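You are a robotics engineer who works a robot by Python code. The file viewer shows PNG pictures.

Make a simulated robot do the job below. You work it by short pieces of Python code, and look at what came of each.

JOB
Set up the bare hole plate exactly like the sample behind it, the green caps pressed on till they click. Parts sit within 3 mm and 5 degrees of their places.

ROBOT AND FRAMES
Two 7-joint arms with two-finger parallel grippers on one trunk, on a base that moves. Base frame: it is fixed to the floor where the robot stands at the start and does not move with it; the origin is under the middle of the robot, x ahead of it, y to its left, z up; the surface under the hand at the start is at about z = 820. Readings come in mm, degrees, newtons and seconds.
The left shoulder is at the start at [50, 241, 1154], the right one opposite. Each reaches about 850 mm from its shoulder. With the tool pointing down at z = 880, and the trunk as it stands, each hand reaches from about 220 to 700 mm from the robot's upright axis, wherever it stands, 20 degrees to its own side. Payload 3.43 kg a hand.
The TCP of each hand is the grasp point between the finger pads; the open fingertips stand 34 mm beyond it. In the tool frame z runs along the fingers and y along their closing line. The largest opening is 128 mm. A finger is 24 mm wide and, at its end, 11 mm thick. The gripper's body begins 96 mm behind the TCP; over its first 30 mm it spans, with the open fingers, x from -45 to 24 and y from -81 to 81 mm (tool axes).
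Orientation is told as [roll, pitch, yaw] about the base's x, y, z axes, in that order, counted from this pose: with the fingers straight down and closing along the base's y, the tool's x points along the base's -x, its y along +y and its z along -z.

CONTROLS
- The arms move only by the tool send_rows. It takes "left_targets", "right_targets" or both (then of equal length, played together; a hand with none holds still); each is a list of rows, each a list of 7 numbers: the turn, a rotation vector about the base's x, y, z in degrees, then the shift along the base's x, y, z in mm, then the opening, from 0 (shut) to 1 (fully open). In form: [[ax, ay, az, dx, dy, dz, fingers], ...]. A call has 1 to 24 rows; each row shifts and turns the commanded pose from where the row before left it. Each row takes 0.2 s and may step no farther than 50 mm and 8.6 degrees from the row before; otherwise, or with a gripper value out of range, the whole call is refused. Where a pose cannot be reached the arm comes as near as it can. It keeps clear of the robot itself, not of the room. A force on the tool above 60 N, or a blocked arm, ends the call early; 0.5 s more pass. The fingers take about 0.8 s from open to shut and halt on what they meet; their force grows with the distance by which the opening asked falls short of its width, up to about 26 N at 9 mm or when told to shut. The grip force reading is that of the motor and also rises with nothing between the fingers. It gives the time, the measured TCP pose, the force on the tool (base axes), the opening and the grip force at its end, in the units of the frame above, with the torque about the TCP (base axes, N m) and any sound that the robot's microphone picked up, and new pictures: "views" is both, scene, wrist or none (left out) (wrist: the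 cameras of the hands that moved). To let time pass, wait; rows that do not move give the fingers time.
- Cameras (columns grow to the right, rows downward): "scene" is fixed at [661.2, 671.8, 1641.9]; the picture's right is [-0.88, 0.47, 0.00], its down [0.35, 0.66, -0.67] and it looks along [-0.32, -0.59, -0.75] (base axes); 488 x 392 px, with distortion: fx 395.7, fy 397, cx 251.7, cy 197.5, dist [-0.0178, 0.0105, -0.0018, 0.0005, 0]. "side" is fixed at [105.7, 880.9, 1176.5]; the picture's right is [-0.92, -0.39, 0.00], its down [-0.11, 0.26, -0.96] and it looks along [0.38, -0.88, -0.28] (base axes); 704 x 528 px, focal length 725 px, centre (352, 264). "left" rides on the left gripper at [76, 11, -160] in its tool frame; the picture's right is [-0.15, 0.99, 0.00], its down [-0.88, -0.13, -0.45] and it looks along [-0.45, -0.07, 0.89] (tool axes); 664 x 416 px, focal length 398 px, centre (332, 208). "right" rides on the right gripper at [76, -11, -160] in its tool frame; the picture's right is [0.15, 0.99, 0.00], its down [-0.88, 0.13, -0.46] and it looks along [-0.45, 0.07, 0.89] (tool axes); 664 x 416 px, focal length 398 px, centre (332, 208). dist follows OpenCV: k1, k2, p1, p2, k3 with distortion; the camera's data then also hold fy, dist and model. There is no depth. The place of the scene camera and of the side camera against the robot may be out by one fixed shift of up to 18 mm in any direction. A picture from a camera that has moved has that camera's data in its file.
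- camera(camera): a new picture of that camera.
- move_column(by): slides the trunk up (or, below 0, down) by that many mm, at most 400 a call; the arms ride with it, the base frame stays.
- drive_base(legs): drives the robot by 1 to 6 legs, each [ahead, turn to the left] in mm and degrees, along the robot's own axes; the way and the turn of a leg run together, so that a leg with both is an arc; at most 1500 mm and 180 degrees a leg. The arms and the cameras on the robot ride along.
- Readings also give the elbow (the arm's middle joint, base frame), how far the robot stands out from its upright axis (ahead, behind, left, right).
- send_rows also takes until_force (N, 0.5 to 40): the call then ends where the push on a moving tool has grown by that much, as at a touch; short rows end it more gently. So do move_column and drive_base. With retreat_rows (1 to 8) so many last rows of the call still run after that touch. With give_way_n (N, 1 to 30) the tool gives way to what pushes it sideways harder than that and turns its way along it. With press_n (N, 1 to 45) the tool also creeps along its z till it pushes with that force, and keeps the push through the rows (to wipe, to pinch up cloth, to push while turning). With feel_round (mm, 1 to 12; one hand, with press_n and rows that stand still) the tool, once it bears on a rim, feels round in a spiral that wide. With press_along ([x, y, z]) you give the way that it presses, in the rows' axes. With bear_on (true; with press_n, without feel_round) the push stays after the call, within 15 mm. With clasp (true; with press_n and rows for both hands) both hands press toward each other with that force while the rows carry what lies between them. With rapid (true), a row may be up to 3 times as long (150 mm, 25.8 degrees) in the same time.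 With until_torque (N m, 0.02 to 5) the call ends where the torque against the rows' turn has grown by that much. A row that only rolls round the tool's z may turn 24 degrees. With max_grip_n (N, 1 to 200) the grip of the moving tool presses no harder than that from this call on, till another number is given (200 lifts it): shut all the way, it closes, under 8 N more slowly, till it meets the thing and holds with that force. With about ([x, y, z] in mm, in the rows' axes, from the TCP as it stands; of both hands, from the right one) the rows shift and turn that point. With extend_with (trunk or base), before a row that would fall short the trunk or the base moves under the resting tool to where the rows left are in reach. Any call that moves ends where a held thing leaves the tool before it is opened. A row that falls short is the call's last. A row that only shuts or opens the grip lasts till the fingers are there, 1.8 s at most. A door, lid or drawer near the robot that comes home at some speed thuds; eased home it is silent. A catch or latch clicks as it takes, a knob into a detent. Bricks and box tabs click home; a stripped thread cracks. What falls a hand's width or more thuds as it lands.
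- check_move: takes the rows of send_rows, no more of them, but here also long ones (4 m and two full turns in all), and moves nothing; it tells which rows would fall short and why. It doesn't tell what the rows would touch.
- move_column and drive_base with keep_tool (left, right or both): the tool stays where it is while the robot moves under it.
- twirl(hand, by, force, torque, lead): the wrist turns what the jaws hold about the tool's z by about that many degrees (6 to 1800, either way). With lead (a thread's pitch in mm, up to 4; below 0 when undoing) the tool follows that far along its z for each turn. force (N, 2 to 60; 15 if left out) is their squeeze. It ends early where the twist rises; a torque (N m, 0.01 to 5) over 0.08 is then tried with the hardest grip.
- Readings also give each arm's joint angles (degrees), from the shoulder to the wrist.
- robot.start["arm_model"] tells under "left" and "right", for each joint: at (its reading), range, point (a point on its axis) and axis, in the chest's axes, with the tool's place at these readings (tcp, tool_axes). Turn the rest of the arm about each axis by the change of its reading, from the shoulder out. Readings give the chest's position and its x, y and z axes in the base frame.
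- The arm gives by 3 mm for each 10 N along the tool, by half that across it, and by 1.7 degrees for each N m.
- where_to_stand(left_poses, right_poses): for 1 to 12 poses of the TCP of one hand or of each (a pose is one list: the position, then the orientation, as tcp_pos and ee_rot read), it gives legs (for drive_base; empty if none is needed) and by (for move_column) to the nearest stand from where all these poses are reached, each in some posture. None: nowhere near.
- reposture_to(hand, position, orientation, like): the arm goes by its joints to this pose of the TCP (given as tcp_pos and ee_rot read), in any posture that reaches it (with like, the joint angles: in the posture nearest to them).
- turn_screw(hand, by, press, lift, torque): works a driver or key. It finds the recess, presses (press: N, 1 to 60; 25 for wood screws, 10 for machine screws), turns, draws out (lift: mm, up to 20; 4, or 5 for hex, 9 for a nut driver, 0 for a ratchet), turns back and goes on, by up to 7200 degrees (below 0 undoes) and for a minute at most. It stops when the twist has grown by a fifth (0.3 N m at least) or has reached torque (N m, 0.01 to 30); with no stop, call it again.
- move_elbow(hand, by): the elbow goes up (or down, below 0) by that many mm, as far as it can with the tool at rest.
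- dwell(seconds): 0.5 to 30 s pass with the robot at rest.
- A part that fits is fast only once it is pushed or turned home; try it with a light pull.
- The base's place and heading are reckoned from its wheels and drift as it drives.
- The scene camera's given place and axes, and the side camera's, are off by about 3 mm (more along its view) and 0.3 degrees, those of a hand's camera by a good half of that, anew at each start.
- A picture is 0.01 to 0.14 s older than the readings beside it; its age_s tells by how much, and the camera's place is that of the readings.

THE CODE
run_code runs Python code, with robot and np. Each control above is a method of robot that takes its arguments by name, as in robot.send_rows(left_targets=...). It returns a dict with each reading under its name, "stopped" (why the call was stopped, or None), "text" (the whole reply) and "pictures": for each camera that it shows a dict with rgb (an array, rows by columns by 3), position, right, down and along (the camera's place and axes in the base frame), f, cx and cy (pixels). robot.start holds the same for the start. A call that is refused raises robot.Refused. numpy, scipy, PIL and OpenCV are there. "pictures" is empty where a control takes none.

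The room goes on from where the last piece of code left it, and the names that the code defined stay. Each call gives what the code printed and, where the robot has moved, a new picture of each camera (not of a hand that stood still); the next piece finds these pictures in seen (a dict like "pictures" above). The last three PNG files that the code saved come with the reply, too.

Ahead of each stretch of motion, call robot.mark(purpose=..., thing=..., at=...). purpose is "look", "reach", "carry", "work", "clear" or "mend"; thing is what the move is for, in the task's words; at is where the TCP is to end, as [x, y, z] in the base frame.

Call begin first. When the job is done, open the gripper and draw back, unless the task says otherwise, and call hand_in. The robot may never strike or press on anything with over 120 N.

Request:
begin()

```text
The code runs in /workdir/runs/start0.
time_s: 0.0
left_tcp_pos: [378.5, 228.4, 1101.6]
left_ee_rot: [-0.1, -0.1, 0.1]
left_contact_force: [0.0, 0.2, -0.4]
left_moment: [-0.03, 0.01, 0.03]
left_gripper_width: 127.8
left_grip_force: 0.0
left_joint angles: [109.7, 52.0, -78.1, 111.8, -67.4, 110.1, -114.9]
left_elbow: [244.2, 474.0, 1227.2]
right_tcp_pos: [413.8, -148.8, 1132.0]
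right_ee_rot: [0.0, 0.0, 0.0]
right_contact_force: [-0.3, 0.0, -0.2]
right_moment: [-0.04, 0.01, 0.0]
right_gripper_width: 127.6
right_grip_force: 0.0
right_joint angles: [105.9, 33.4, -70.8, 97.5, -71.5, 115.2, -109.4]
right_elbow: [310.0, -393.8, 1232.5]
trunk travel left (down, up): [-325.0, 76.0]
robot x, y, heading: [3.5, -1.4, 0.0]
stands out: [460.0, 280.0, 539.0, 465.0]
chest position: [-0.1, 0.5, 1153.3]
chest axes: [[1.0, 0.0, 0.0], [0.0, 1.0, 0.0], [0.0, 0.0, 1.0]]
at 0 s; pictures: scene, right, left, side
```

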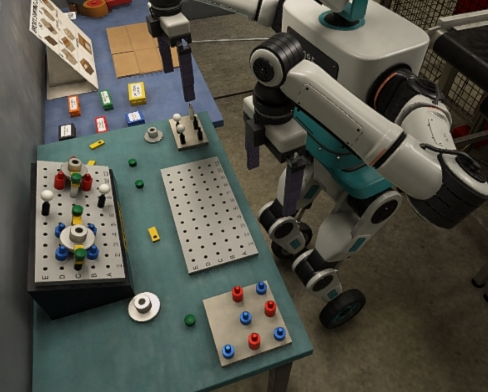

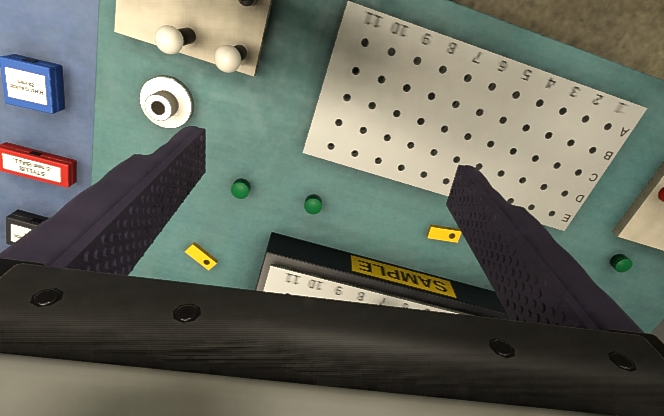

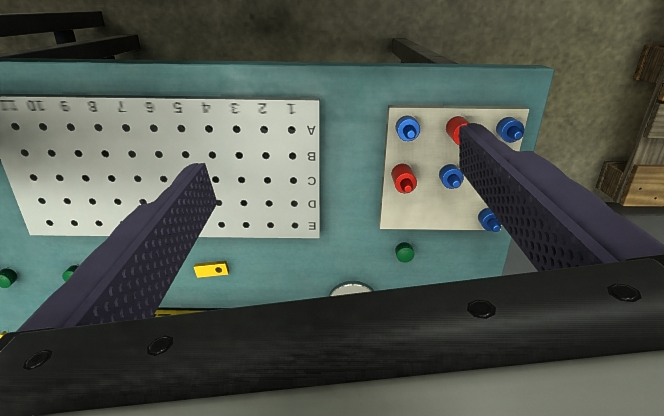

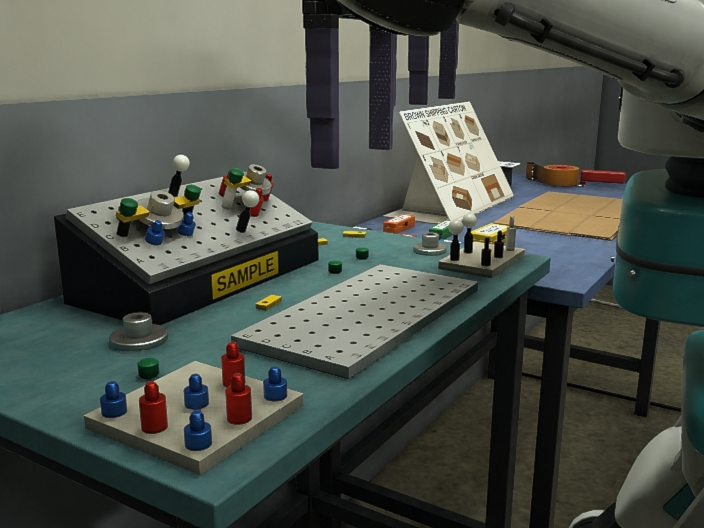

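```python
import cv2, numpy as np
from PIL import Image
P=robot.start['pictures']
for k,v in P.items():
    print(k,{a:(b if a!='rgb' else b.shape) for a,b in v.items()})
print(robot.start.keys())
def crop(img,x0,y0,x1,y1,s,name,grid=True):
    im=img[y0:y1,x0:x1]
    im=cv2.resize(im,None,fx=s,fy=s,interpolation=cv2.INTER_CUBIC)
    Image.fromarray(im).save(name)
crop(P['scene']['rgb'],20,140,150,320,6,'a.png')
crop(P['side']['rgb'],50,140,330,320,5,'b.png')
crop(P['scene']['rgb'],120,90,320,380,4,'c.png')
print(robot.start['arm_model'])
```

```text
scene {'position': array([ 661.2,  671.8, 1641.9]), 'right': array([-0.8807,  0.4737,  0.    ]), 'down': array([ 0.353 ,  0.6563, -0.6668]), 'along': array([-0.3159, -0.5873, -0.7452]), 'f': 395.7, 'cx': 251.7, 'cy': 197.5, 'fy': 397.0, 'dist': array([-0.0178,  0.0105, -0.0018,  0.0005,  0.    ]), 'model': 'radial', 'age_s': 0.081, 'rgb': (392, 488, 3)}
right {'position': array([ 339.2, -159.4, 1291.2]), 'right': array([-1.456e-01,  9.894e-01,  1.000e-04]), 'down': array([0.8812, 0.1296, 0.4546]), 'along': array([ 0.4498,  0.0663, -0.8906]), 'f': 398.3, 'cx': 332.0, 'cy': 208.0, 'age_s': 0.038, 'rgb': (416, 664, 3)}
left {'position': array([ 301.4,  239.7, 1262.6]), 'right': array([ 0.1439,  0.9896, -0.0014]), 'down': array([ 0.8808, -0.1274,  0.4561]), 'along': array([ 0.4512, -0.0668, -0.8899]), 'f': 398.3, 'cx': 332.0, 'cy': 208.0, 'age_s': 0.038, 'rgb': (416, 664, 3)}
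side {'position': array([ 105.7,  880.9, 1176.5]), 'right': array([-0.9191, -0.3941,  0.    ]), 'down': array([-0.112 ,  0.2613, -0.9587]), 'along': array([ 0.3778, -0.8812, -0.2843]), 'f': 725.3, 'cx': 352.0, 'cy': 264.0, 'age_s': 0.069, 'rgb': (528, 704, 3)}
dict_keys(['stopped', 'text', 'time_s', 'left_tcp_pos', 'left_ee_rot', 'left_contact_force', 'left_moment', 'left_gripper_width', 'left_grip_force', 'left_joint angles', 'left_elbow', 'right_tcp_pos', 'right_ee_rot', 'right_contact_force', 'right_moment', 'right_gripper_width', 'right_grip_force', 'right_joint angles', 'right_elbow', 'trunk travel left (down, up)', 'robot x, y, heading', 'stands out', 'chest position', 'chest axes', 'pictures', 'arm_model'])
{'left': {'at': [109.71, 52.03, -78.13, 111.75, -67.4, 110.06, -114.86], 'range': [[-66.0, 170.0], [-23.0, 147.0], [-147.0, 147.0], [2.0, 144.0], [-164.0, 164.0], [-115.0, 115.0], [-172.0, 172.0]], 'point': [[50.0, 176.8, 0.0], [50.0, 241.2, 0.0], [103.9, 314.5, 19.3], [242.7, 473.5, 73.4], [296.3, 401.9, 113.7], [377.0, 228.3, 184.0], [377.0, 228.2, 129.0]], 'axis': [[0.0, -1.0, 0.0], [-0.3372, 0.0, 0.9414], [-0.5792, -0.7884, -0.2075], [0.4826, -0.1265, -0.8666], [-0.3955, 0.8514, -0.3446], [0.9069, 0.4214, 0.0002], [-0.0009, 0.0015, 1.0]], 'slides': [False, False, False, False, False, False, False], 'tcp': [377.2, 227.9, -52.0], 'tool_axes': [[-1.0, -0.0011, -0.0009], [-0.0011, 1.0, -0.0015], [0.0009, -0.0015, -1.0]]}, 'right': {'at': [105.92, 33.38, -70.79, 97.46, -71.51, 115.16, -109.44], 'range': [[-66.0, 170.0], [-23.0, 147.0], [-147.0, 147.0], [2.0, 144.0], [-164.0, 164.0], [-115.0, 115.0], [-172.0, 172.0]], 'point': [[50.0, -176.7, 0.0], [50.0, -241.1, 0.0], [124.7, -292.3, 21.3], [307.1, -395.9, 80.2], [353.1, -322.9, 126.7], [414.6, -148.8, 213.5], [414.6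, -148.8, 158.5]], 'axis': [[0.0, -1.0, 0.0], [0.2743, 0.0, -0.9616], [0.803, -0.5502, 0.229], [-0.4331, -0.2748, 0.8584], [0.3017, 0.8533, 0.4253], [-0.9429, 0.3332, 0.0003], [-0.0003, 0.0002, -1.0]], 'slides': [False, False, False, False, False, False, False], 'tcp': [414.5, -148.8, -22.5], 'tool_axes': [[-1.0, 0.0004, 0.0003], [0.0004, 1.0, 0.0002], [-0.0003, 0.0002, -1.0]]}}
at 0 s; pictures: a.png, b.png, c.png
```

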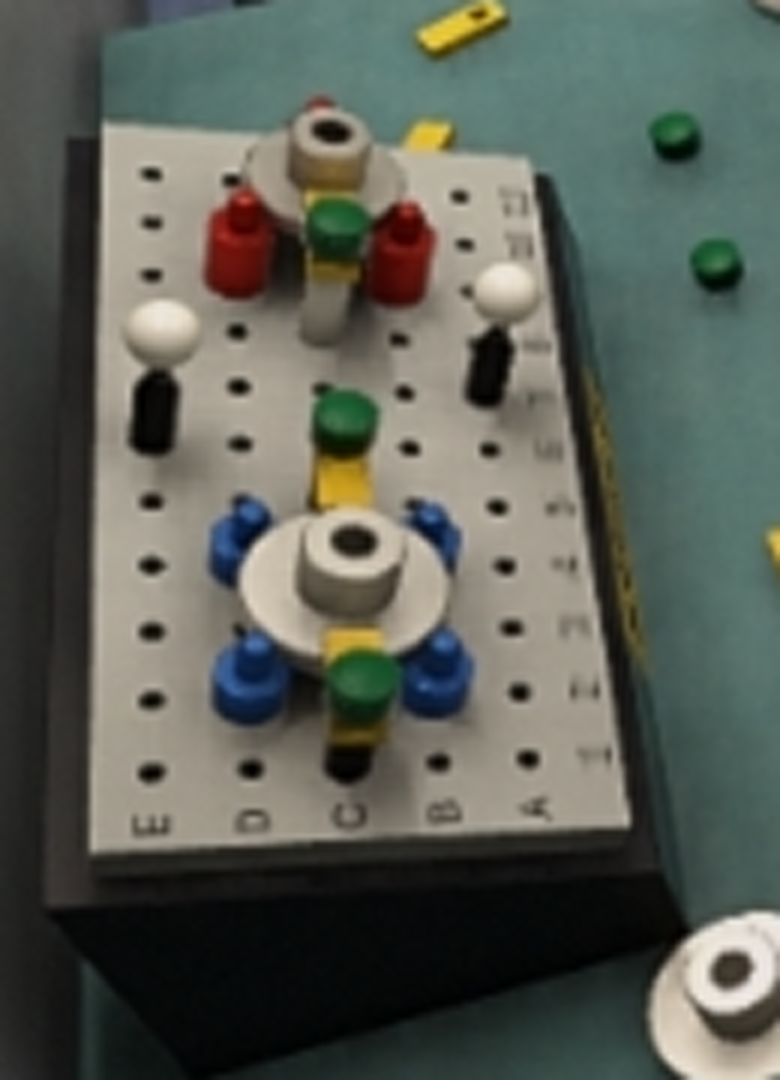

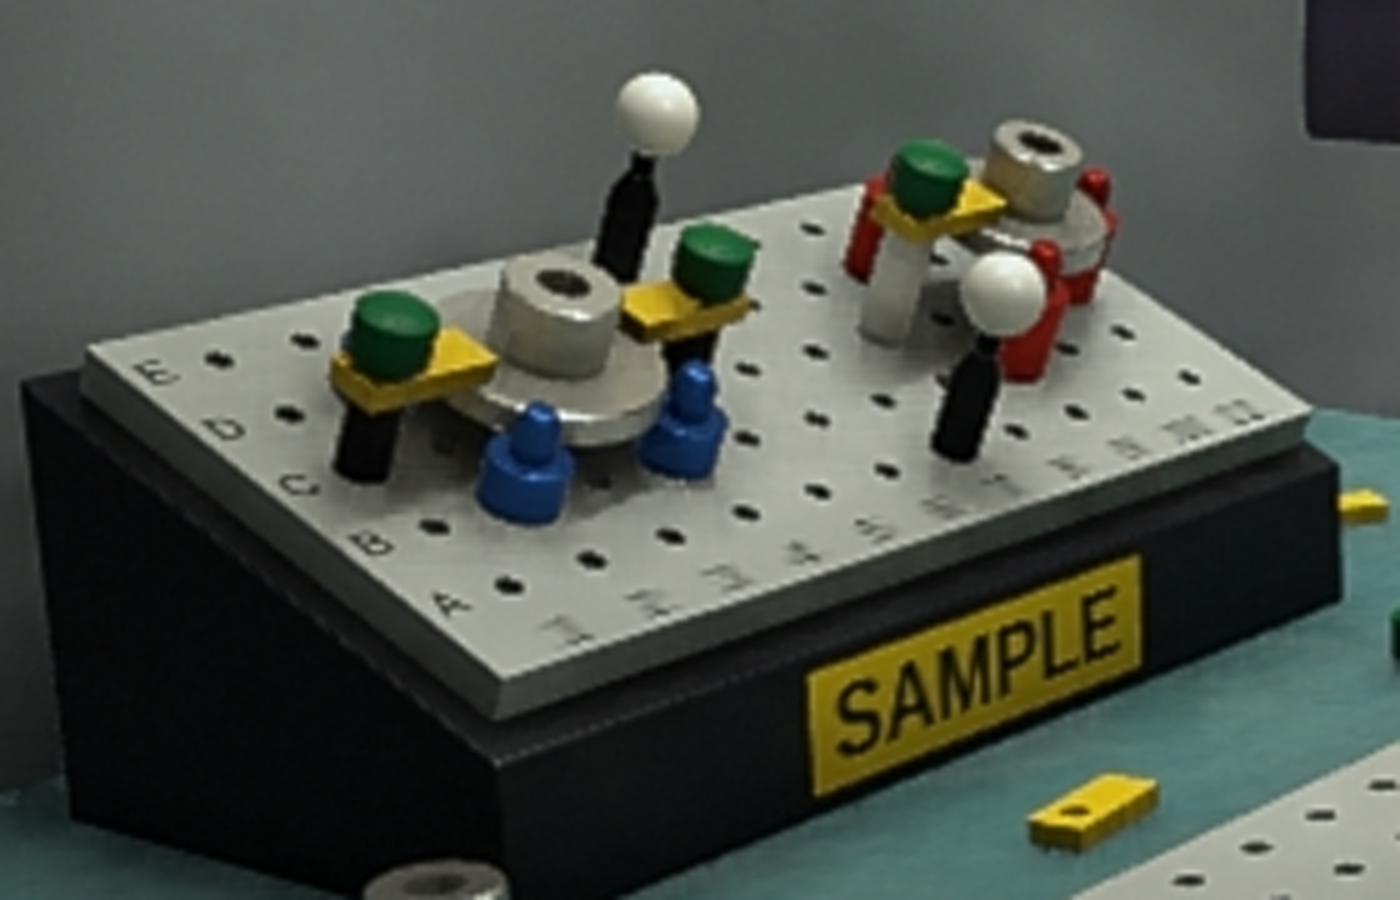

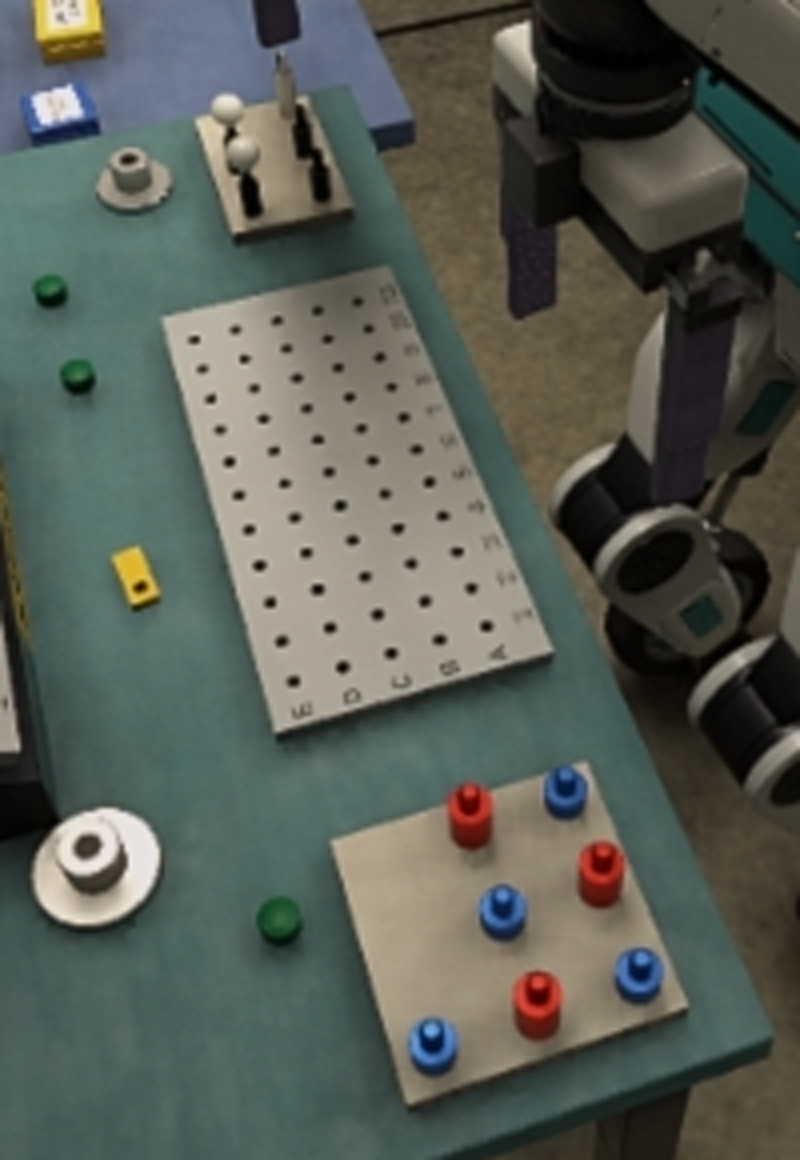

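```python
crop(P['side']['rgb'],70,290,320,490,5,'a.png')
crop(P['side']['rgb'],300,190,550,310,6,'b.png')
crop(P['right']['rgb'],100,0,360,300,4,'c.png')
```

```text
at 0 s; pictures: a.png, b.png, c.png
```

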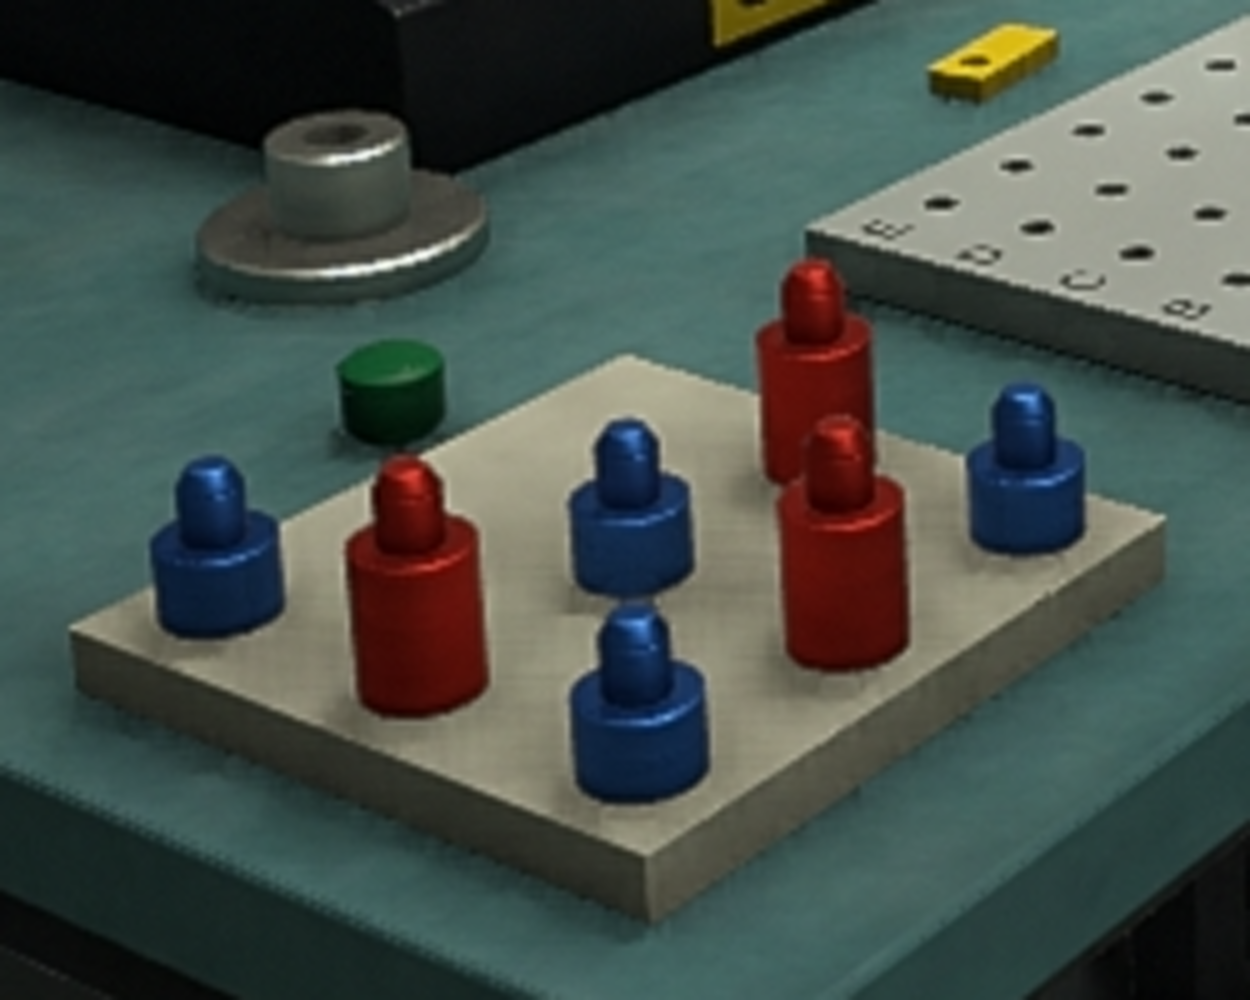

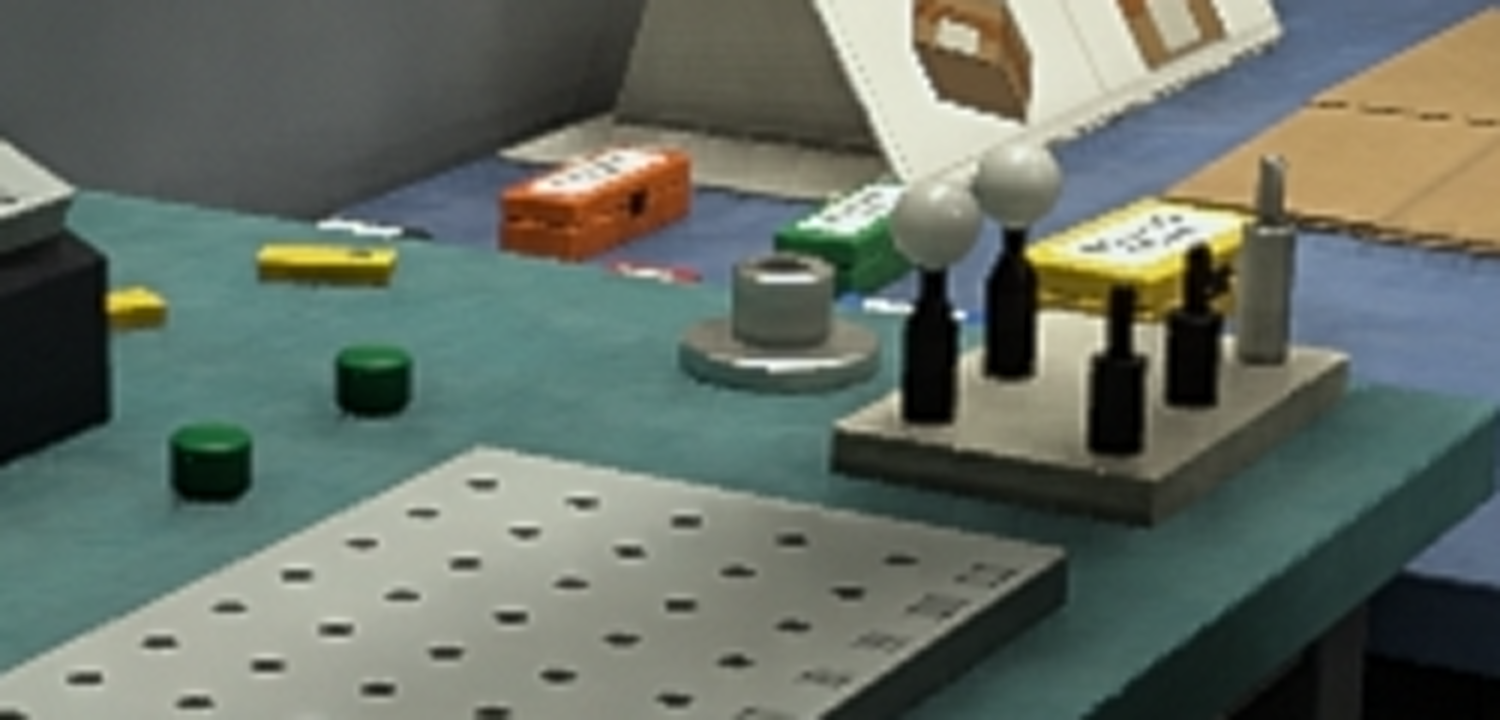

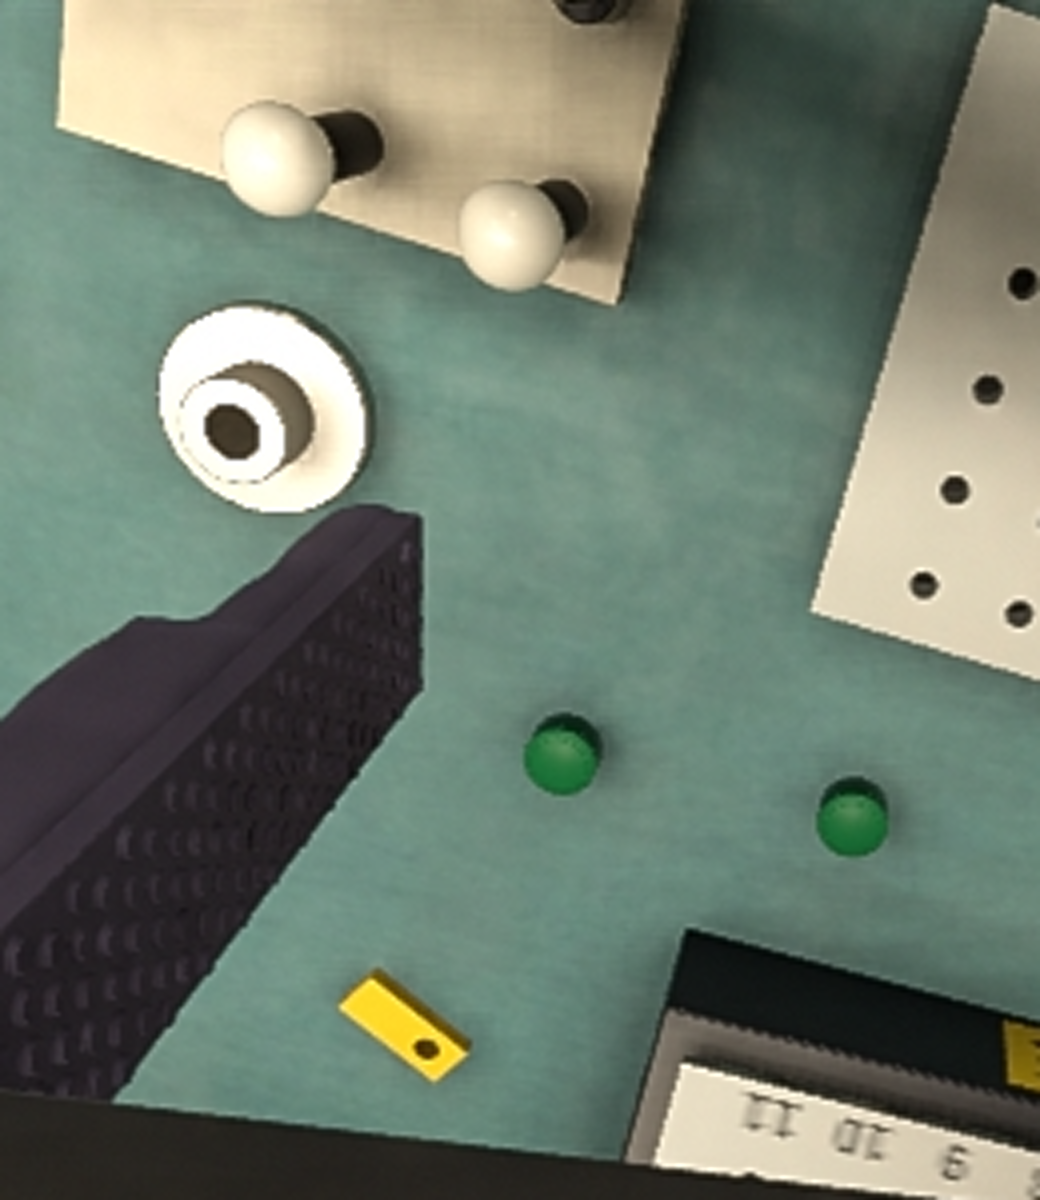

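```python
from scipy.optimize import least_squares
from scipy.spatial.transform import Rotation as Rot
from scipy import ndimage as ndi
def camR(c):
    R=np.array([c['right'],c['down'],c['along']],float)
    u,s,vt=np.linalg.svd(R); return u@vt
def proj(c,X):
    X=np.atleast_2d(np.array(X,float))
    p=(X-c['position'])@camR(c).T
    x=p[:,0]/p[:,2]; y=p[:,1]/p[:,2]
    if 'dist' in c:
        k1,k2,p1,p2,k3=c['dist']; r2=x*x+y*y
        rad=1+k1*r2+k2*r2**2+k3*r2**3
        x,y=x*rad+2*p1*x*y+p2*(r2+2*x*x), y*rad+p1*(r2+2*y*y)+2*p2*x*y
    return np.stack([c['f']*x+c['cx'],c.get('fy',c['f'])*y+c['cy']],1)
def ray(c,uv):
    uv=np.atleast_2d(np.array(uv,float))
    K=np.array([[c['f'],0,c['cx']],[0,c.get('fy',c['f']),c['cy']],[0,0,1]])
    n=cv2.undistortPoints(uv.reshape(-1,1,2),K,np.array(c.get('dist',np.zeros(5)),float)).reshape(-1,2)
    d=np.c_[n,np.ones(len(n))]@camR(c)
    return d/np.linalg.norm(d,axis=1)[:,None]
def onz(c,uv,z):
    d=ray(c,uv); t=(z-c['position'][2])/d[:,2]
    return c['position']+d*t[:,None]
def tri(obs):
    A=np.zeros((3,3));b=np.zeros(3)
    for c,uv in obs:
        d=ray(c,uv)[0]; M=np.eye(3)-np.outer(d,d); A+=M;b+=M@c['position']
    X=np.linalg.solve(A,b)
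    return X,[np.round(proj(c,X)[0]-np.array(uv),2) for c,uv in obs]
def darkblobs(img,minA=3,maxA=400,ks=15,thr=0.6,bgmin=90):
    g=img.astype(float).mean(2)
    bg=ndi.grey_closing(g,size=(ks,ks))
    bg=ndi.uniform_filter(bg,3)
    r=g/bg
    lab,n=ndi.label((r<thr)&(bg>bgmin))
    out=[]
    for i,s in enumerate(ndi.find_objects(lab)):
        m=lab==i+1
        a=m.sum()
        if a<minA or a>maxA: continue
        m2=ndi.binary_dilation(m,iterations=2)
        w=np.clip(np.minimum(1-r,1-r[m].min()*1.0)-0.08,0,None)*m2
        yy,xx=np.nonzero(m2); ww=w[yy,xx]
        out.append([(xx*ww).sum()/ww.sum(),(yy*ww).sum()/ww.sum(),a])
    return np.array(out)
B={}
for k in P:
    B[k]=darkblobs(P[k]['rgb'],minA=2 if k in('scene','side') else 8,thr=0.65)
for k in ['left','right']:
    X=onz(P[k],B[k][:,:2],832)
    print(k); 
    m=(X[:,0]>300)&(X[:,0]<520)&(abs(X[:,1])<220)
    print(np.round(np.c_[B[k],X[:,:2]][m],1))
```

```text
left
[[ 175.7   96.3  274.   364.    62.2]
 [  54.4   95.1   58.   344.2  -65. ]
 [ 291.1   98.    67.   383.3  183.2]
 [   6.2  100.6   28.   342.3 -118.6]
 [  31.   101.7   10.   347.2  -93. ]
 [  62.8  101.7   10.   352.1  -59.3]
 [  92.8  106.1   33.   361.1  -29.4]
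 [ 120.6  104.     9.   363.3    1.1]
 [ 148.1  103.1   10.   366.5   30.6]
 [ 177.1  103.    11.   371.    61.4]
 [ 205.1  105.1   12.   377.5   90.4]
 [ 233.7  103.8    9.   380.5  121.2]
 [ 262.3  104.1   16.   385.2  151.5]
 [ 290.2  104.4    8.   389.7  180.9]
 [ 321.3  169.1  363.   467.9  202.4]
 [ 291.1  109.6   13.   395.4  180.9]
 [  33.2  108.6   12.   354.4  -94.1]
 [ 149.5  107.2   10.   371.    30.6]
 [ 178.3  109.6   21.   378.    60.4]
 [ 204.9  109.7   14.   382.1   88.8]
 [  41.4  108.9    8.   356.   -85.6]
 [ 120.9  110.3   10.   369.8   -1.2]
 [ 234.4  111.6    8.   388.8  119.8]
 [ 262.8  112.     9.   393.6  150.1]
 [  14.9  126.    46.   369.4 -123.3]
 [  42.5  126.3   48.   374.2  -93.3]
 [  70.3  126.7   49.   378.9  -63.3]
 [  97.9  127.1   47.   383.7  -33.4]
 [ 125.6  127.4   49.   388.4   -3.3]
 [ 153.3  127.8   46.   393.2   26.8]
 [ 180.9  128.1   44.   397.9   56.8]
 [ 208.5  128.4   47.   402.6   86.8]
 [ 236.1  128.7   45.   407.3  116.8]
 [ 263.7  129.    45.   412.1  146.9]
 [ 291.2  129.3   48.   416.8  176.8]
 [ 310.8  129.5   32.   420.   198.2]
 [  24.3  152.4   44.   399.5 -128.1]
 [  51.2  152.7   42.   404.2  -98. ]
 [  78.   153.    45.   408.9  -68. ]
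 [ 104.8  153.2   44.   413.6  -38. ]
 [ 131.6  153.7   42.   418.5   -8. ]
 [ 158.4  154.    44.   423.2   22. ]
 [ 185.2  154.2   42.   427.8   52.1]
 [ 211.9  154.6   41.   432.6   82. ]
 [ 238.7  154.9   46.   437.4  112.1]
 [ 265.4  155.1   44.   442.   142.1]
 [ 292.1  155.5   40.   446.7  172.1]
 [ 311.3  155.9   42.   450.3  193.6]
 [   1.8  169.7   58.   415.5 -164.2]
 [ 198.8  165.    36.   442.6   63.6]
 [  33.1  177.    38.   429.4 -132.8]
 [  59.2  177.4   38.   434.2 -102.7]
 [  85.2  177.7   40.   438.9  -72.7]
 [ 111.2  177.9   42.   443.6  -42.7]
 [ 137.2  178.3   38.   448.3  -12.7]
 [ 163.2  178.5   37.   453.1   17.3]
 [ 215.1  179.1   40.   462.5   77.3]
 [ 241.1  179.4   37.   467.2  107.3]
 [ 267.   179.8   39.   472.   137.3]
 [ 293.   180.1   37.   476.7  167.4]
 [ 312.   180.4   26.   480.4  189.4]
 [ 215.9  201.5   57.   491.    70.1]
 [  41.4  200.4   35.   459.4 -137.5]
 [  66.8  200.6   34.   464.1 -107.4]
 [  92.   201.    35.   468.9  -77.5]
 [ 117.3  201.2   36.   473.6  -47.5]
 [ 142.7  201.5   36.   478.3  -17.3]
 [ 243.4  202.6   36.   497.1  102.6]
 [ 268.6  203.    36.   502.   132.6]
 [ 293.8  203.2   35.   506.6  162.6]
 [ 311.9  203.6   32.   510.3  184.2]
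 [  49.2  222.4   31.   489.4 -142.3]
 [  73.9  222.6   32.   494.1 -112.1]
 [  98.5  222.9   31.   498.8  -82.1]]
right
[[ 3.585e+02  2.800e+00  1.030e+02  3.336e+02 -1.327e+02]
 [ 4.566e+02  1.500e+00  3.500e+01  3.178e+02 -3.360e+01]
 [ 3.696e+02  1.330e+01  1.300e+01  3.414e+02 -1.197e+02]
 [ 3.948e+02  1.530e+01  2.200e+01  3.394e+02 -9.350e+01]
 [ 3.774e+02  1.620e+01  1.400e+01  3.428e+02 -1.111e+02]
 [ 4.147e+02  2.230e+01  4.200e+01  3.429e+02 -7.140e+01]
 [ 3.973e+02  2.420e+01  1.000e+01  3.473e+02 -8.910e+01]
 [ 4.044e+02  2.600e+01  1.100e+01  3.479e+02 -8.120e+01]
 [ 4.375e+02  3.070e+01  3.400e+01  3.471e+02 -4.570e+01]
 [ 3.945e+02  3.170e+01  1.000e+01  3.547e+02 -9.030e+01]
 [ 4.255e+02  3.810e+01  8.000e+00  3.560e+02 -5.640e+01]
 [ 4.627e+02  3.980e+01  3.000e+01  3.519e+02 -1.680e+01]
 [ 3.645e+02  4.220e+01  5.300e+01  3.694e+02 -1.199e+02]
 [ 4.242e+02  4.260e+01  9.000e+00  3.605e+02 -5.670e+01]
 [ 4.513e+02  4.960e+01  2.000e+01  3.631e+02 -2.600e+01]
 [ 4.851e+02  4.800e+01  1.400e+01  3.562e+02  9.400e+00]
 [ 3.911e+02  5.140e+01  4.900e+01  3.743e+02 -8.980e+01]
 [ 5.056e+02  5.530e+01  2.000e+01  3.601e+02  3.370e+01]
 [ 4.168e+02  6.030e+01  5.000e+01  3.791e+02 -6.010e+01]
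 [ 4.749e+02  6.110e+01  1.200e+01  3.707e+02  2.600e+00]
 [ 5.037e+02  6.180e+01  9.000e+00  3.668e+02  3.400e+01]
 [ 5.020e+02  6.610e+01  8.000e+00  3.714e+02  3.360e+01]
 [ 4.423e+02  6.910e+01  4.900e+01  3.839e+02 -3.030e+01]
 [ 3.553e+02  7.040e+01  4.900e+01  3.991e+02 -1.246e+02]
 [ 5.000e+02  6.960e+01  8.000e+00  3.752e+02  3.260e+01]
 [ 5.283e+02  7.060e+01  9.000e+00  3.717e+02  6.380e+01]
 [ 5.477e+02  7.050e+01  1.000e+01  3.685e+02  8.490e+01]
 [ 5.254e+02  7.570e+01  2.500e+01  3.772e+02  6.260e+01]
 [ 4.672e+02  7.760e+01  4.900e+01  3.886e+02 -5.000e-01]
 [ 3.810e+02  7.900e+01  4.500e+01  4.040e+02 -9.480e+01]
 [ 5.514e+02  8.070e+01  1.800e+01  3.782e+02  9.310e+01]
 [ 4.916e+02  8.620e+01  4.800e+01  3.936e+02  2.930e+01]
 [ 5.481e+02  8.500e+01  1.300e+01  3.831e+02  9.130e+01]
 [ 4.063e+02  8.750e+01  4.800e+01  4.089e+02 -6.490e+01]
 [ 5.760e+02  8.770e+01  9.000e+00  3.813e+02  1.235e+02]
 [ 5.157e+02  9.440e+01  4.500e+01  3.984e+02  5.910e+01]
 [ 4.310e+02  9.570e+01  4.500e+01  4.137e+02 -3.510e+01]
 [ 3.466e+02  9.690e+01  4.300e+01  4.289e+02 -1.295e+02]
 [ 5.718e+02  9.480e+01  8.000e+00  3.895e+02  1.220e+02]
 [ 5.996e+02  9.600e+01  1.300e+01  3.861e+02  1.537e+02]
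 [ 5.393e+02  1.026e+02  4.400e+01  4.032e+02  8.900e+01]
 [ 4.553e+02  1.039e+02  4.400e+01  4.185e+02 -5.400e+00]
 [ 3.717e+02  1.051e+02  4.100e+01  4.337e+02 -9.960e+01]
 [ 5.951e+02  1.029e+02  9.000e+00  3.943e+02  1.522e+02]
 [ 5.624e+02  1.106e+02  4.400e+01  4.080e+02  1.188e+02]
 [ 4.791e+02  1.119e+02  4.100e+01  4.234e+02  2.440e+01]
 [ 3.962e+02  1.131e+02  4.200e+01  4.386e+02 -6.980e+01]
 [ 5.851e+02  1.185e+02  4.000e+01  4.129e+02  1.486e+02]
 [ 5.026e+02  1.198e+02  4.100e+01  4.282e+02  5.430e+01]
 [ 4.203e+02  1.209e+02  4.100e+01  4.435e+02 -4.000e+01]
 [ 3.383e+02  1.220e+02  4.100e+01  4.587e+02 -1.344e+02]
 [ 6.074e+02  1.261e+02  4.000e+01  4.176e+02  1.784e+02]
 [ 5.257e+02  1.274e+02  4.000e+01  4.330e+02  8.410e+01]
 [ 4.440e+02  1.286e+02  3.800e+01  4.483e+02 -1.030e+01]
 [ 3.628e+02  1.298e+02  4.100e+01  4.636e+02 -1.044e+02]
 [ 6.234e+02  1.314e+02  2.500e+01  4.208e+02  1.999e+02]
 [ 5.482e+02  1.349e+02  3.800e+01  4.378e+02  1.138e+02]
 [ 4.674e+02  1.361e+02  3.800e+01  4.531e+02  1.960e+01]
 [ 3.868e+02  1.372e+02  3.700e+01  4.683e+02 -7.470e+01]
 [ 5.704e+02  1.424e+02  3.700e+01  4.426e+02  1.436e+02]
 [ 4.902e+02  1.436e+02  3.600e+01  4.580e+02  4.930e+01]
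 [ 4.102e+02  1.447e+02  3.700e+01  4.733e+02 -4.500e+01]
 [ 3.305e+02  1.458e+02  3.700e+01  4.885e+02 -1.392e+02]
 [ 5.922e+02  1.497e+02  3.600e+01  4.475e+02  1.734e+02]
 [ 5.128e+02  1.508e+02  3.700e+01  4.627e+02  7.920e+01]
 [ 4.334e+02  1.519e+02  3.600e+01  4.781e+02 -1.520e+01]
 [ 3.543e+02  1.530e+02  3.700e+01  4.933e+02 -1.094e+02]
 [ 6.080e+02  1.550e+02  3.400e+01  4.511e+02  1.953e+02]
 [ 5.349e+02  1.580e+02  3.600e+01  4.676e+02  1.090e+02]
 [ 4.561e+02  1.592e+02  3.600e+01  4.830e+02  1.460e+01]
 [ 3.778e+02  1.602e+02  3.600e+01  4.982e+02 -7.950e+01]
 [ 5.566e+02  1.650e+02  3.400e+01  4.724e+02  1.388e+02]
 [ 4.787e+02  1.660e+02  3.100e+01  4.875e+02  4.460e+01]
 [ 4.007e+02  1.673e+02  3.400e+01  5.031e+02 -4.980e+01]
 [ 4.641e+02  1.662e+02  2.500e+01  4.904e+02  2.700e+01]
 [ 5.779e+02  1.719e+02  3.500e+01  4.773e+02  1.686e+02]
 [ 5.006e+02  1.730e+02  3.300e+01  4.925e+02  7.430e+01]
 [ 4.233e+02  1.741e+02  3.400e+01  5.079e+02 -2.000e+01]
 [ 5.935e+02  1.770e+02  2.200e+01  4.809e+02  1.906e+02]
 [ 5.221e+02  1.798e+02  3.200e+01  4.973e+02  1.039e+02]
 [ 4.456e+02  1.808e+02  3.200e+01  5.126e+02  9.900e+00]
 [ 5.434e+02  1.865e+02  3.200e+01  5.022e+02  1.338e+02]
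 [ 5.643e+02  1.930e+02  3.100e+01  5.070e+02  1.636e+02]
 [ 5.794e+02  1.979e+02  2.700e+01  5.107e+02  1.855e+02]]
at 0 s; pictures: none, as the robot has not moved
```

```python
np.set_printoptions(suppress=True,linewidth=160,precision=2)
ROWS='ABCDE'
def grid(pl,ij):
    x,y,z,yaw,p=pl; ij=np.atleast_2d(ij).astype(float)
    a=np.radians(yaw); ex=np.array([np.cos(a),np.sin(a),0]); ey=np.array([np.sin(a),-np.cos(a),0])
    return np.array([x,y,z])+p*((ij[:,0:1]-2)*ex+(ij[:,1:2]-5)*ey)
IJ=np.array([(i,j) for i in range(5) for j in range(11)])
def adj(c,d):
    c=dict(c); R=camR(c)@Rot.from_rotvec(np.radians(d[3:6])).as_matrix().T
    c['right'],c['down'],c['along']=R; c['position']=c['position']+d[:3]; return c
pl0=[453,18.5,834,-9.1,30.2]
# initial offsets for fixed cams
for k in ['scene','side']:
    print(k, proj(P[k],grid(pl0,[(0,0),(4,0),(0,10),(4,10)])))
man={'scene':np.array([[486,626],[293,681],[357,301],[194,340]])/4+[120,90],
     'side':None}
print(man['scene'])
m=(B['side'][:,0]>230)&(B['side'][:,0]<480)&(B['side'][:,1]>260)&(B['side'][:,1]<370)
print(B['side'][m])
```

```text
scene [[243.77 249.85]
 [195.76 263.68]
 [211.23 168.54]
 [170.51 178.21]]
side [[344.18 359.16]
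 [262.17 337.76]
 [454.36 288.86]
 [383.95 275.85]]
[[241.5  246.5 ]
 [193.25 260.25]
 [209.25 165.25]
 [168.5  175.  ]]
[[267.96 261.62  21.  ]
 [334.41 267.94 162.  ]
 [259.16 269.37  40.  ]
 [252.   270.28  67.  ]
 [242.85 273.84  84.  ]
 [380.02 270.3    7.  ]
 [231.09 278.94  44.  ]
 [432.12 271.77   3.  ]
 [396.69 273.35   7.  ]
 [370.07 275.09   5.  ]
 [413.89 276.47  10.  ]
 [387.04 278.32   7.  ]
 [256.29 282.98  69.  ]
 [431.59 279.58   8.  ]
 [359.88 280.17   5.  ]
 [404.44 281.53   8.  ]
 [377.08 283.47   9.  ]
 [449.54 282.86   5.  ]
 [422.46 284.82   7.  ]
 [462.81 284.22   2.  ]
 [349.03 285.45  10.  ]
 [394.68 286.79   6.  ]
 [441.08 288.24   9.  ]
 [366.58 288.8    6.  ]
 [468.   289.6    2.  ]
 [337.77 290.76   6.  ]
 [412.97 290.45  10.  ]
 [465.01 291.59   2.  ]
 [384.71 292.46  10.  ]
 [463.05 292.67   2.  ]
 [431.71 293.89   6.  ]
 [355.5  294.51  11.  ]
 [460.06 294.67   2.  ]
 [326.18 296.61   9.  ]
 [403.14 296.17   7.  ]
 [457.06 296.67   2.  ]
 [271.43 307.   294.  ]
 [373.88 298.4   10.  ]
 [454.06 298.69   2.  ]
 [422.09 299.77   8.  ]
 [344.1  300.5   10.  ]
 [451.06 300.69   2.  ]
 [264.57 301.73   9.  ]
 [313.78 302.6   11.  ]
 [392.51 302.22  10.  ]
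 [448.06 302.69   2.  ]
 [362.59 304.49  12.  ]
 [445.07 304.69   2.  ]
 [332.05 306.61  11.  ]
 [411.99 306.22   8.  ]
 [442.07 306.69   2.  ]
 [381.69 308.46  12.  ]
 [424.48 308.34   2.  ]
 [439.06 308.69   2.  ]
 [300.77 309.11  10.  ]
 [350.68 310.73  10.  ]
 [436.05 310.69   2.  ]
 [401.45 312.57  12.  ]
 [319.28 313.41  11.  ]
 [370.21 315.12  12.  ]
 [287.36 315.64  11.  ]
 [415.53 315.75   2.  ]
 [427.04 316.62   2.  ]
 [338.34 317.52  12.  ]
 [425.06 317.7    2.  ]
 [390.22 319.48  12.  ]
 [422.06 319.7    2.  ]
 [305.87 320.21  11.  ]
 [358.03 322.12  15.  ]
 [419.06 321.69   2.  ]
 [272.91 322.73  11.  ]
 [403.02 322.29   2.  ]
 [404.27 322.45   2.  ]
 [416.06 323.67   2.  ]
 [325.37 324.67  13.  ]
 [378.48 326.62  12.  ]
 [291.91 327.5   11.  ]
 [399.32 340.43 196.  ]
 [345.15 329.47  13.  ]
 [392.67 329.52   2.  ]
 [257.67 330.24  12.  ]
 [395.48 330.55   2.  ]
 [311.5  332.29  12.  ]
 [277.09 335.11  14.  ]
 [365.98 334.43  13.  ]
 [244.73 335.55   5.  ]
 [236.98 339.84  57.  ]
 [249.31 335.89   2.  ]
 [331.83 337.26  14.  ]
 [247.37 336.14   2.  ]
 [296.98 340.17  17.  ]
 [262.94 340.81   4.  ]
 [268.55 340.4    3.  ]
 [390.95 340.43   2.  ]
 [250.14 341.69   2.  ]
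 [253.61 342.76   3.  ]
 [266.09 341.74   3.  ]
 [352.95 342.38  13.  ]
 [387.85 342.4    2.  ]
 [256.69 343.69   3.  ]
 [260.62 344.7    3.  ]
 [264.59 345.73   3.  ]
 [282.92 345.94   3.  ]
 [289.63 345.95   2.  ]
 [317.53 345.48  12.  ]
 [268.58 346.77   3.  ]
 [366.05 345.7    2.  ]
 [271.63 347.65   3.  ]
 [285.72 346.74   5.  ]
 [371.97 347.09   3.  ]
 [275.62 348.66   3.  ]
 [279.62 349.73   3.  ]
 [283.61 350.8    3.  ]
 [306.17 350.99   4.  ]
 [339.07 350.97  16.  ]
 [286.64 351.67   3.  ]
 [304.84 351.38   5.  ]
 [309.89 351.56   3.  ]
 [290.6  352.68   3.  ]
 [294.59 353.71   3.  ]
 [307.4  352.21   2.  ]
 [298.6  354.77   3.  ]
 [302.23 355.69   2.  ]
 [359.36 355.57   4.  ]
 [382.72 355.67   8.  ]
 [305.62 356.69   3.  ]
 [327.09 356.67   5.  ]
 [309.6  357.71   3.  ]
 [330.32 357.38   2.  ]
 [313.62 358.79   3.  ]
 [328.8  357.63   4.  ]
 [316.66 359.68   3.  ]
 [240.47 369.57 126.  ]
 [320.61 360.71   3.  ]
 [324.59 361.71   3.  ]
 [328.6  362.75   3.  ]
 [336.23 364.7    2.  ]
 [339.64 365.74   3.  ]
 [343.6  366.79   3.  ]
 [347.07 367.64   2.  ]]
at 0 s; pictures: none, as the robot has not moved
```

```python
def match(c,blobs,pl,off=(0,0),tol=3):
    uv=proj(c,grid(pl,IJ))+off
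    o=[]
    for ij,p in zip(IJ,uv):
        d=np.linalg.norm(blobs[:,:2]+0.5-p,axis=1); k=d.argmin()
        if d[k]<tol: o.append([*ij,*(blobs[k,:2]+0.5)])
    return np.array(o)
M={'left':match(P['left'],B['left'],[453.1,17.3,832,-9.05,30.38],tol=2),
   'right':match(P['right'],B['right'],[453.1,19.6,832,-9.2,30.2],tol=2.5),
   'scene':match(P['scene'],B['scene'],pl0,(-2.2,-3.3),2),
   'side':match(P['side'],B['side'][B['side'][:,2]>=5],pl0,(-4.4,-6.5),2.8)}
print({k:len(v) for k,v in M.items()})
keys=['left','right','scene','side']
def res(x,fixp=None):
    pl=x[:5].copy()
    if fixp: pl[4]=fixp
    r=[]; sh=x[29:32]
    for n,k in enumerate(keys):
        d=x[5+6*n:11+6*n].copy(); s=(1.7,0.17) if n<2 else (3,0.3)
        r+=list(d[:3]/s[0])+list(d[3:]/s[1])
        if n>=2: d[:3]+=sh
        c=adj(P[k],d)
        r+=list(((proj(c,grid(pl,M[k][:,:2]))-M[k][:,2:])/0.2).ravel())
    r+=list(sh/10)
    return np.array(r)
for fp in (None,30):
    s=least_squares(res,np.r_[pl0,np.zeros(27)],args=(fp,),loss='soft_l1')
    x=s.x; print(x[:5],s.cost); print(x[5:29].reshape(4,6),x[29:])
    if fp is None: print(np.sqrt(np.diag(np.linalg.inv(s.jac.T@s.jac)))[:5])
PL=x[:5].copy();PL[4]=30
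C0={}
for n,k in enumerate(keys):
    d=x[5+6*n:11+6*n].copy()
    if n>=2:d[:3]+=x[29:]
    C0[k]=adj(P[k],d); e=proj(C0[k],grid(PL,M[k][:,:2]))-M[k][:,2:]; print(k,e.std(0),abs(e).max())
```

```text
{'left': 48, 'right': 53, 'scene': 55, 'side': 55}
[453.2   19.82 835.3   -9.1   30.09] 32.948504400786994
[[ 0.68 -0.11 -0.85  0.06 -0.09 -0.12]
 [-0.52  0.03  1.12  0.   -0.11  0.1 ]
 [ 0.5   0.32 -1.18  0.1  -0.1   0.05]
 [-0.97 -0.05  0.56 -0.06  0.    0.01]] [-5.54  3.02 -7.7 ]
[1.53 1.27 2.49 0.12 0.13]
[452.79  19.92 836.63  -9.1  -13.25] 33.17512639988933
[[ 0.73 -0.64 -0.81  0.05 -0.09 -0.13]
 [-0.56  0.61  1.07  0.01 -0.11  0.1 ]
 [-0.12  0.45 -1.77  0.11 -0.08  0.04]
 [-0.32 -0.37  1.02 -0.06  0.    0.01]] [-5.6   0.89 -7.83]
left [0.33 0.12] 2.310266904639576
right [0.06 0.08] 0.47930509490404916
scene [0.05 0.05] 0.13405485031628928
side [0.07 0.07] 0.2008938551870756
at 0 s; pictures: none, as the robot has not moved
```

```python
# manual hole picks on the sample (enlarged picture coords)
sc={(4,0):(151,771),(3,0):(250,768),(1,0):(438,762),(0,0):(528,758),(4,1):(151,699),(0,1):(520,691),(4,4):(151,501),(0,4):(497,507),(4,10):(151,174),(0,10):(459,196),(3,6):(238,386),(1,6):(404,393)}
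sd={(4,0):(219,359),(3,0):(289,414),(1,0):(434,527),(0,0):(509,586),(0,1):(591,559),(0,2):(670,536),(0,3):(746,513),(0,4):(818,491),(0,5):(886,471),(0,10):(1189,378),(4,1):(305,341)}
def sgrid(q,ij,h=0):
    ij=np.atleast_2d(ij).astype(float)
    R=Rot.from_rotvec(np.radians(q[3:6])).as_matrix()
    L=np.c_[30*(ij[:,0]-2),-30*(ij[:,1]-5),np.zeros(len(ij))+h]
    return q[:3]+L@R.T
def r2(q):
    r=[]
    for ij,p in sc.items(): r+=list(proj(C0['scene'],sgrid(q,ij))[0]-(np.array(p)/6+[20,140]))
    for ij,p in sd.items(): r+=list(proj(C0['side'],sgrid(q,ij))[0]-(np.array(p)/5+[50,140]))
    return np.array(r)
s=least_squares(r2,[700,0,900,0,-25,-9]); Q=s.x; print(Q,s.fun)
def overlay(img,c,x0,y0,x1,y1,sc_,pts=(),lines=(),name='a.png'):
    im=cv2.resize(img[y0:y1,x0:x1],None,fx=sc_,fy=sc_,interpolation=cv2.INTER_CUBIC).copy()
    for X,col in lines:
        uv=(proj(c,X)-[x0,y0])*sc_-0.5
        cv2.polylines(im,[np.round(uv*16).astype(np.int32)],False,col,1,cv2.LINE_AA,4)
    for X,t in pts:
        u,v=(proj(c,X)[0]-[x0,y0])*sc_-0.5
        cv2.circle(im,(int(round(u)),int(round(v))),2,(255,0,255),-1)
        if t: cv2.putText(im,t,(int(u)+4,int(v)-4),0,0.45,(255,0,255),1,cv2.LINE_AA)
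    Image.fromarray(im).save(name)
pts=[(sgrid(Q,ij)[0],ROWS[ij[0]]+str(ij[1]+1)) for ij in IJ]
overlay(P['scene']['rgb'],C0['scene'],20,145,130,295,8,pts,name='a.png')
overlay(P['side']['rgb'],C0['side'],60,145,320,290,6,pts,name='b.png')
```

```text
[744.   -27.21 928.    -1.88 -24.    -8.98] [ 0.02  0.18  0.05  0.1   0.03  0.01 -0.12  0.15  0.01  0.12 -0.16  0.13 -0.    0.08 -0.1  -0.04  0.06 -0.04 -0.    0.17 -0.    0.06 -0.03 -0.08  0.01  0.01
  0.03 -0.04 -0.01 -0.03 -0.06 -0.15  0.14  0.19  0.15 -0.02  0.02 -0.01 -0.    0.02  0.14 -0.17 -0.01  0.03  0.09 -0.17]
at 0 s; pictures: a.png, b.png
```

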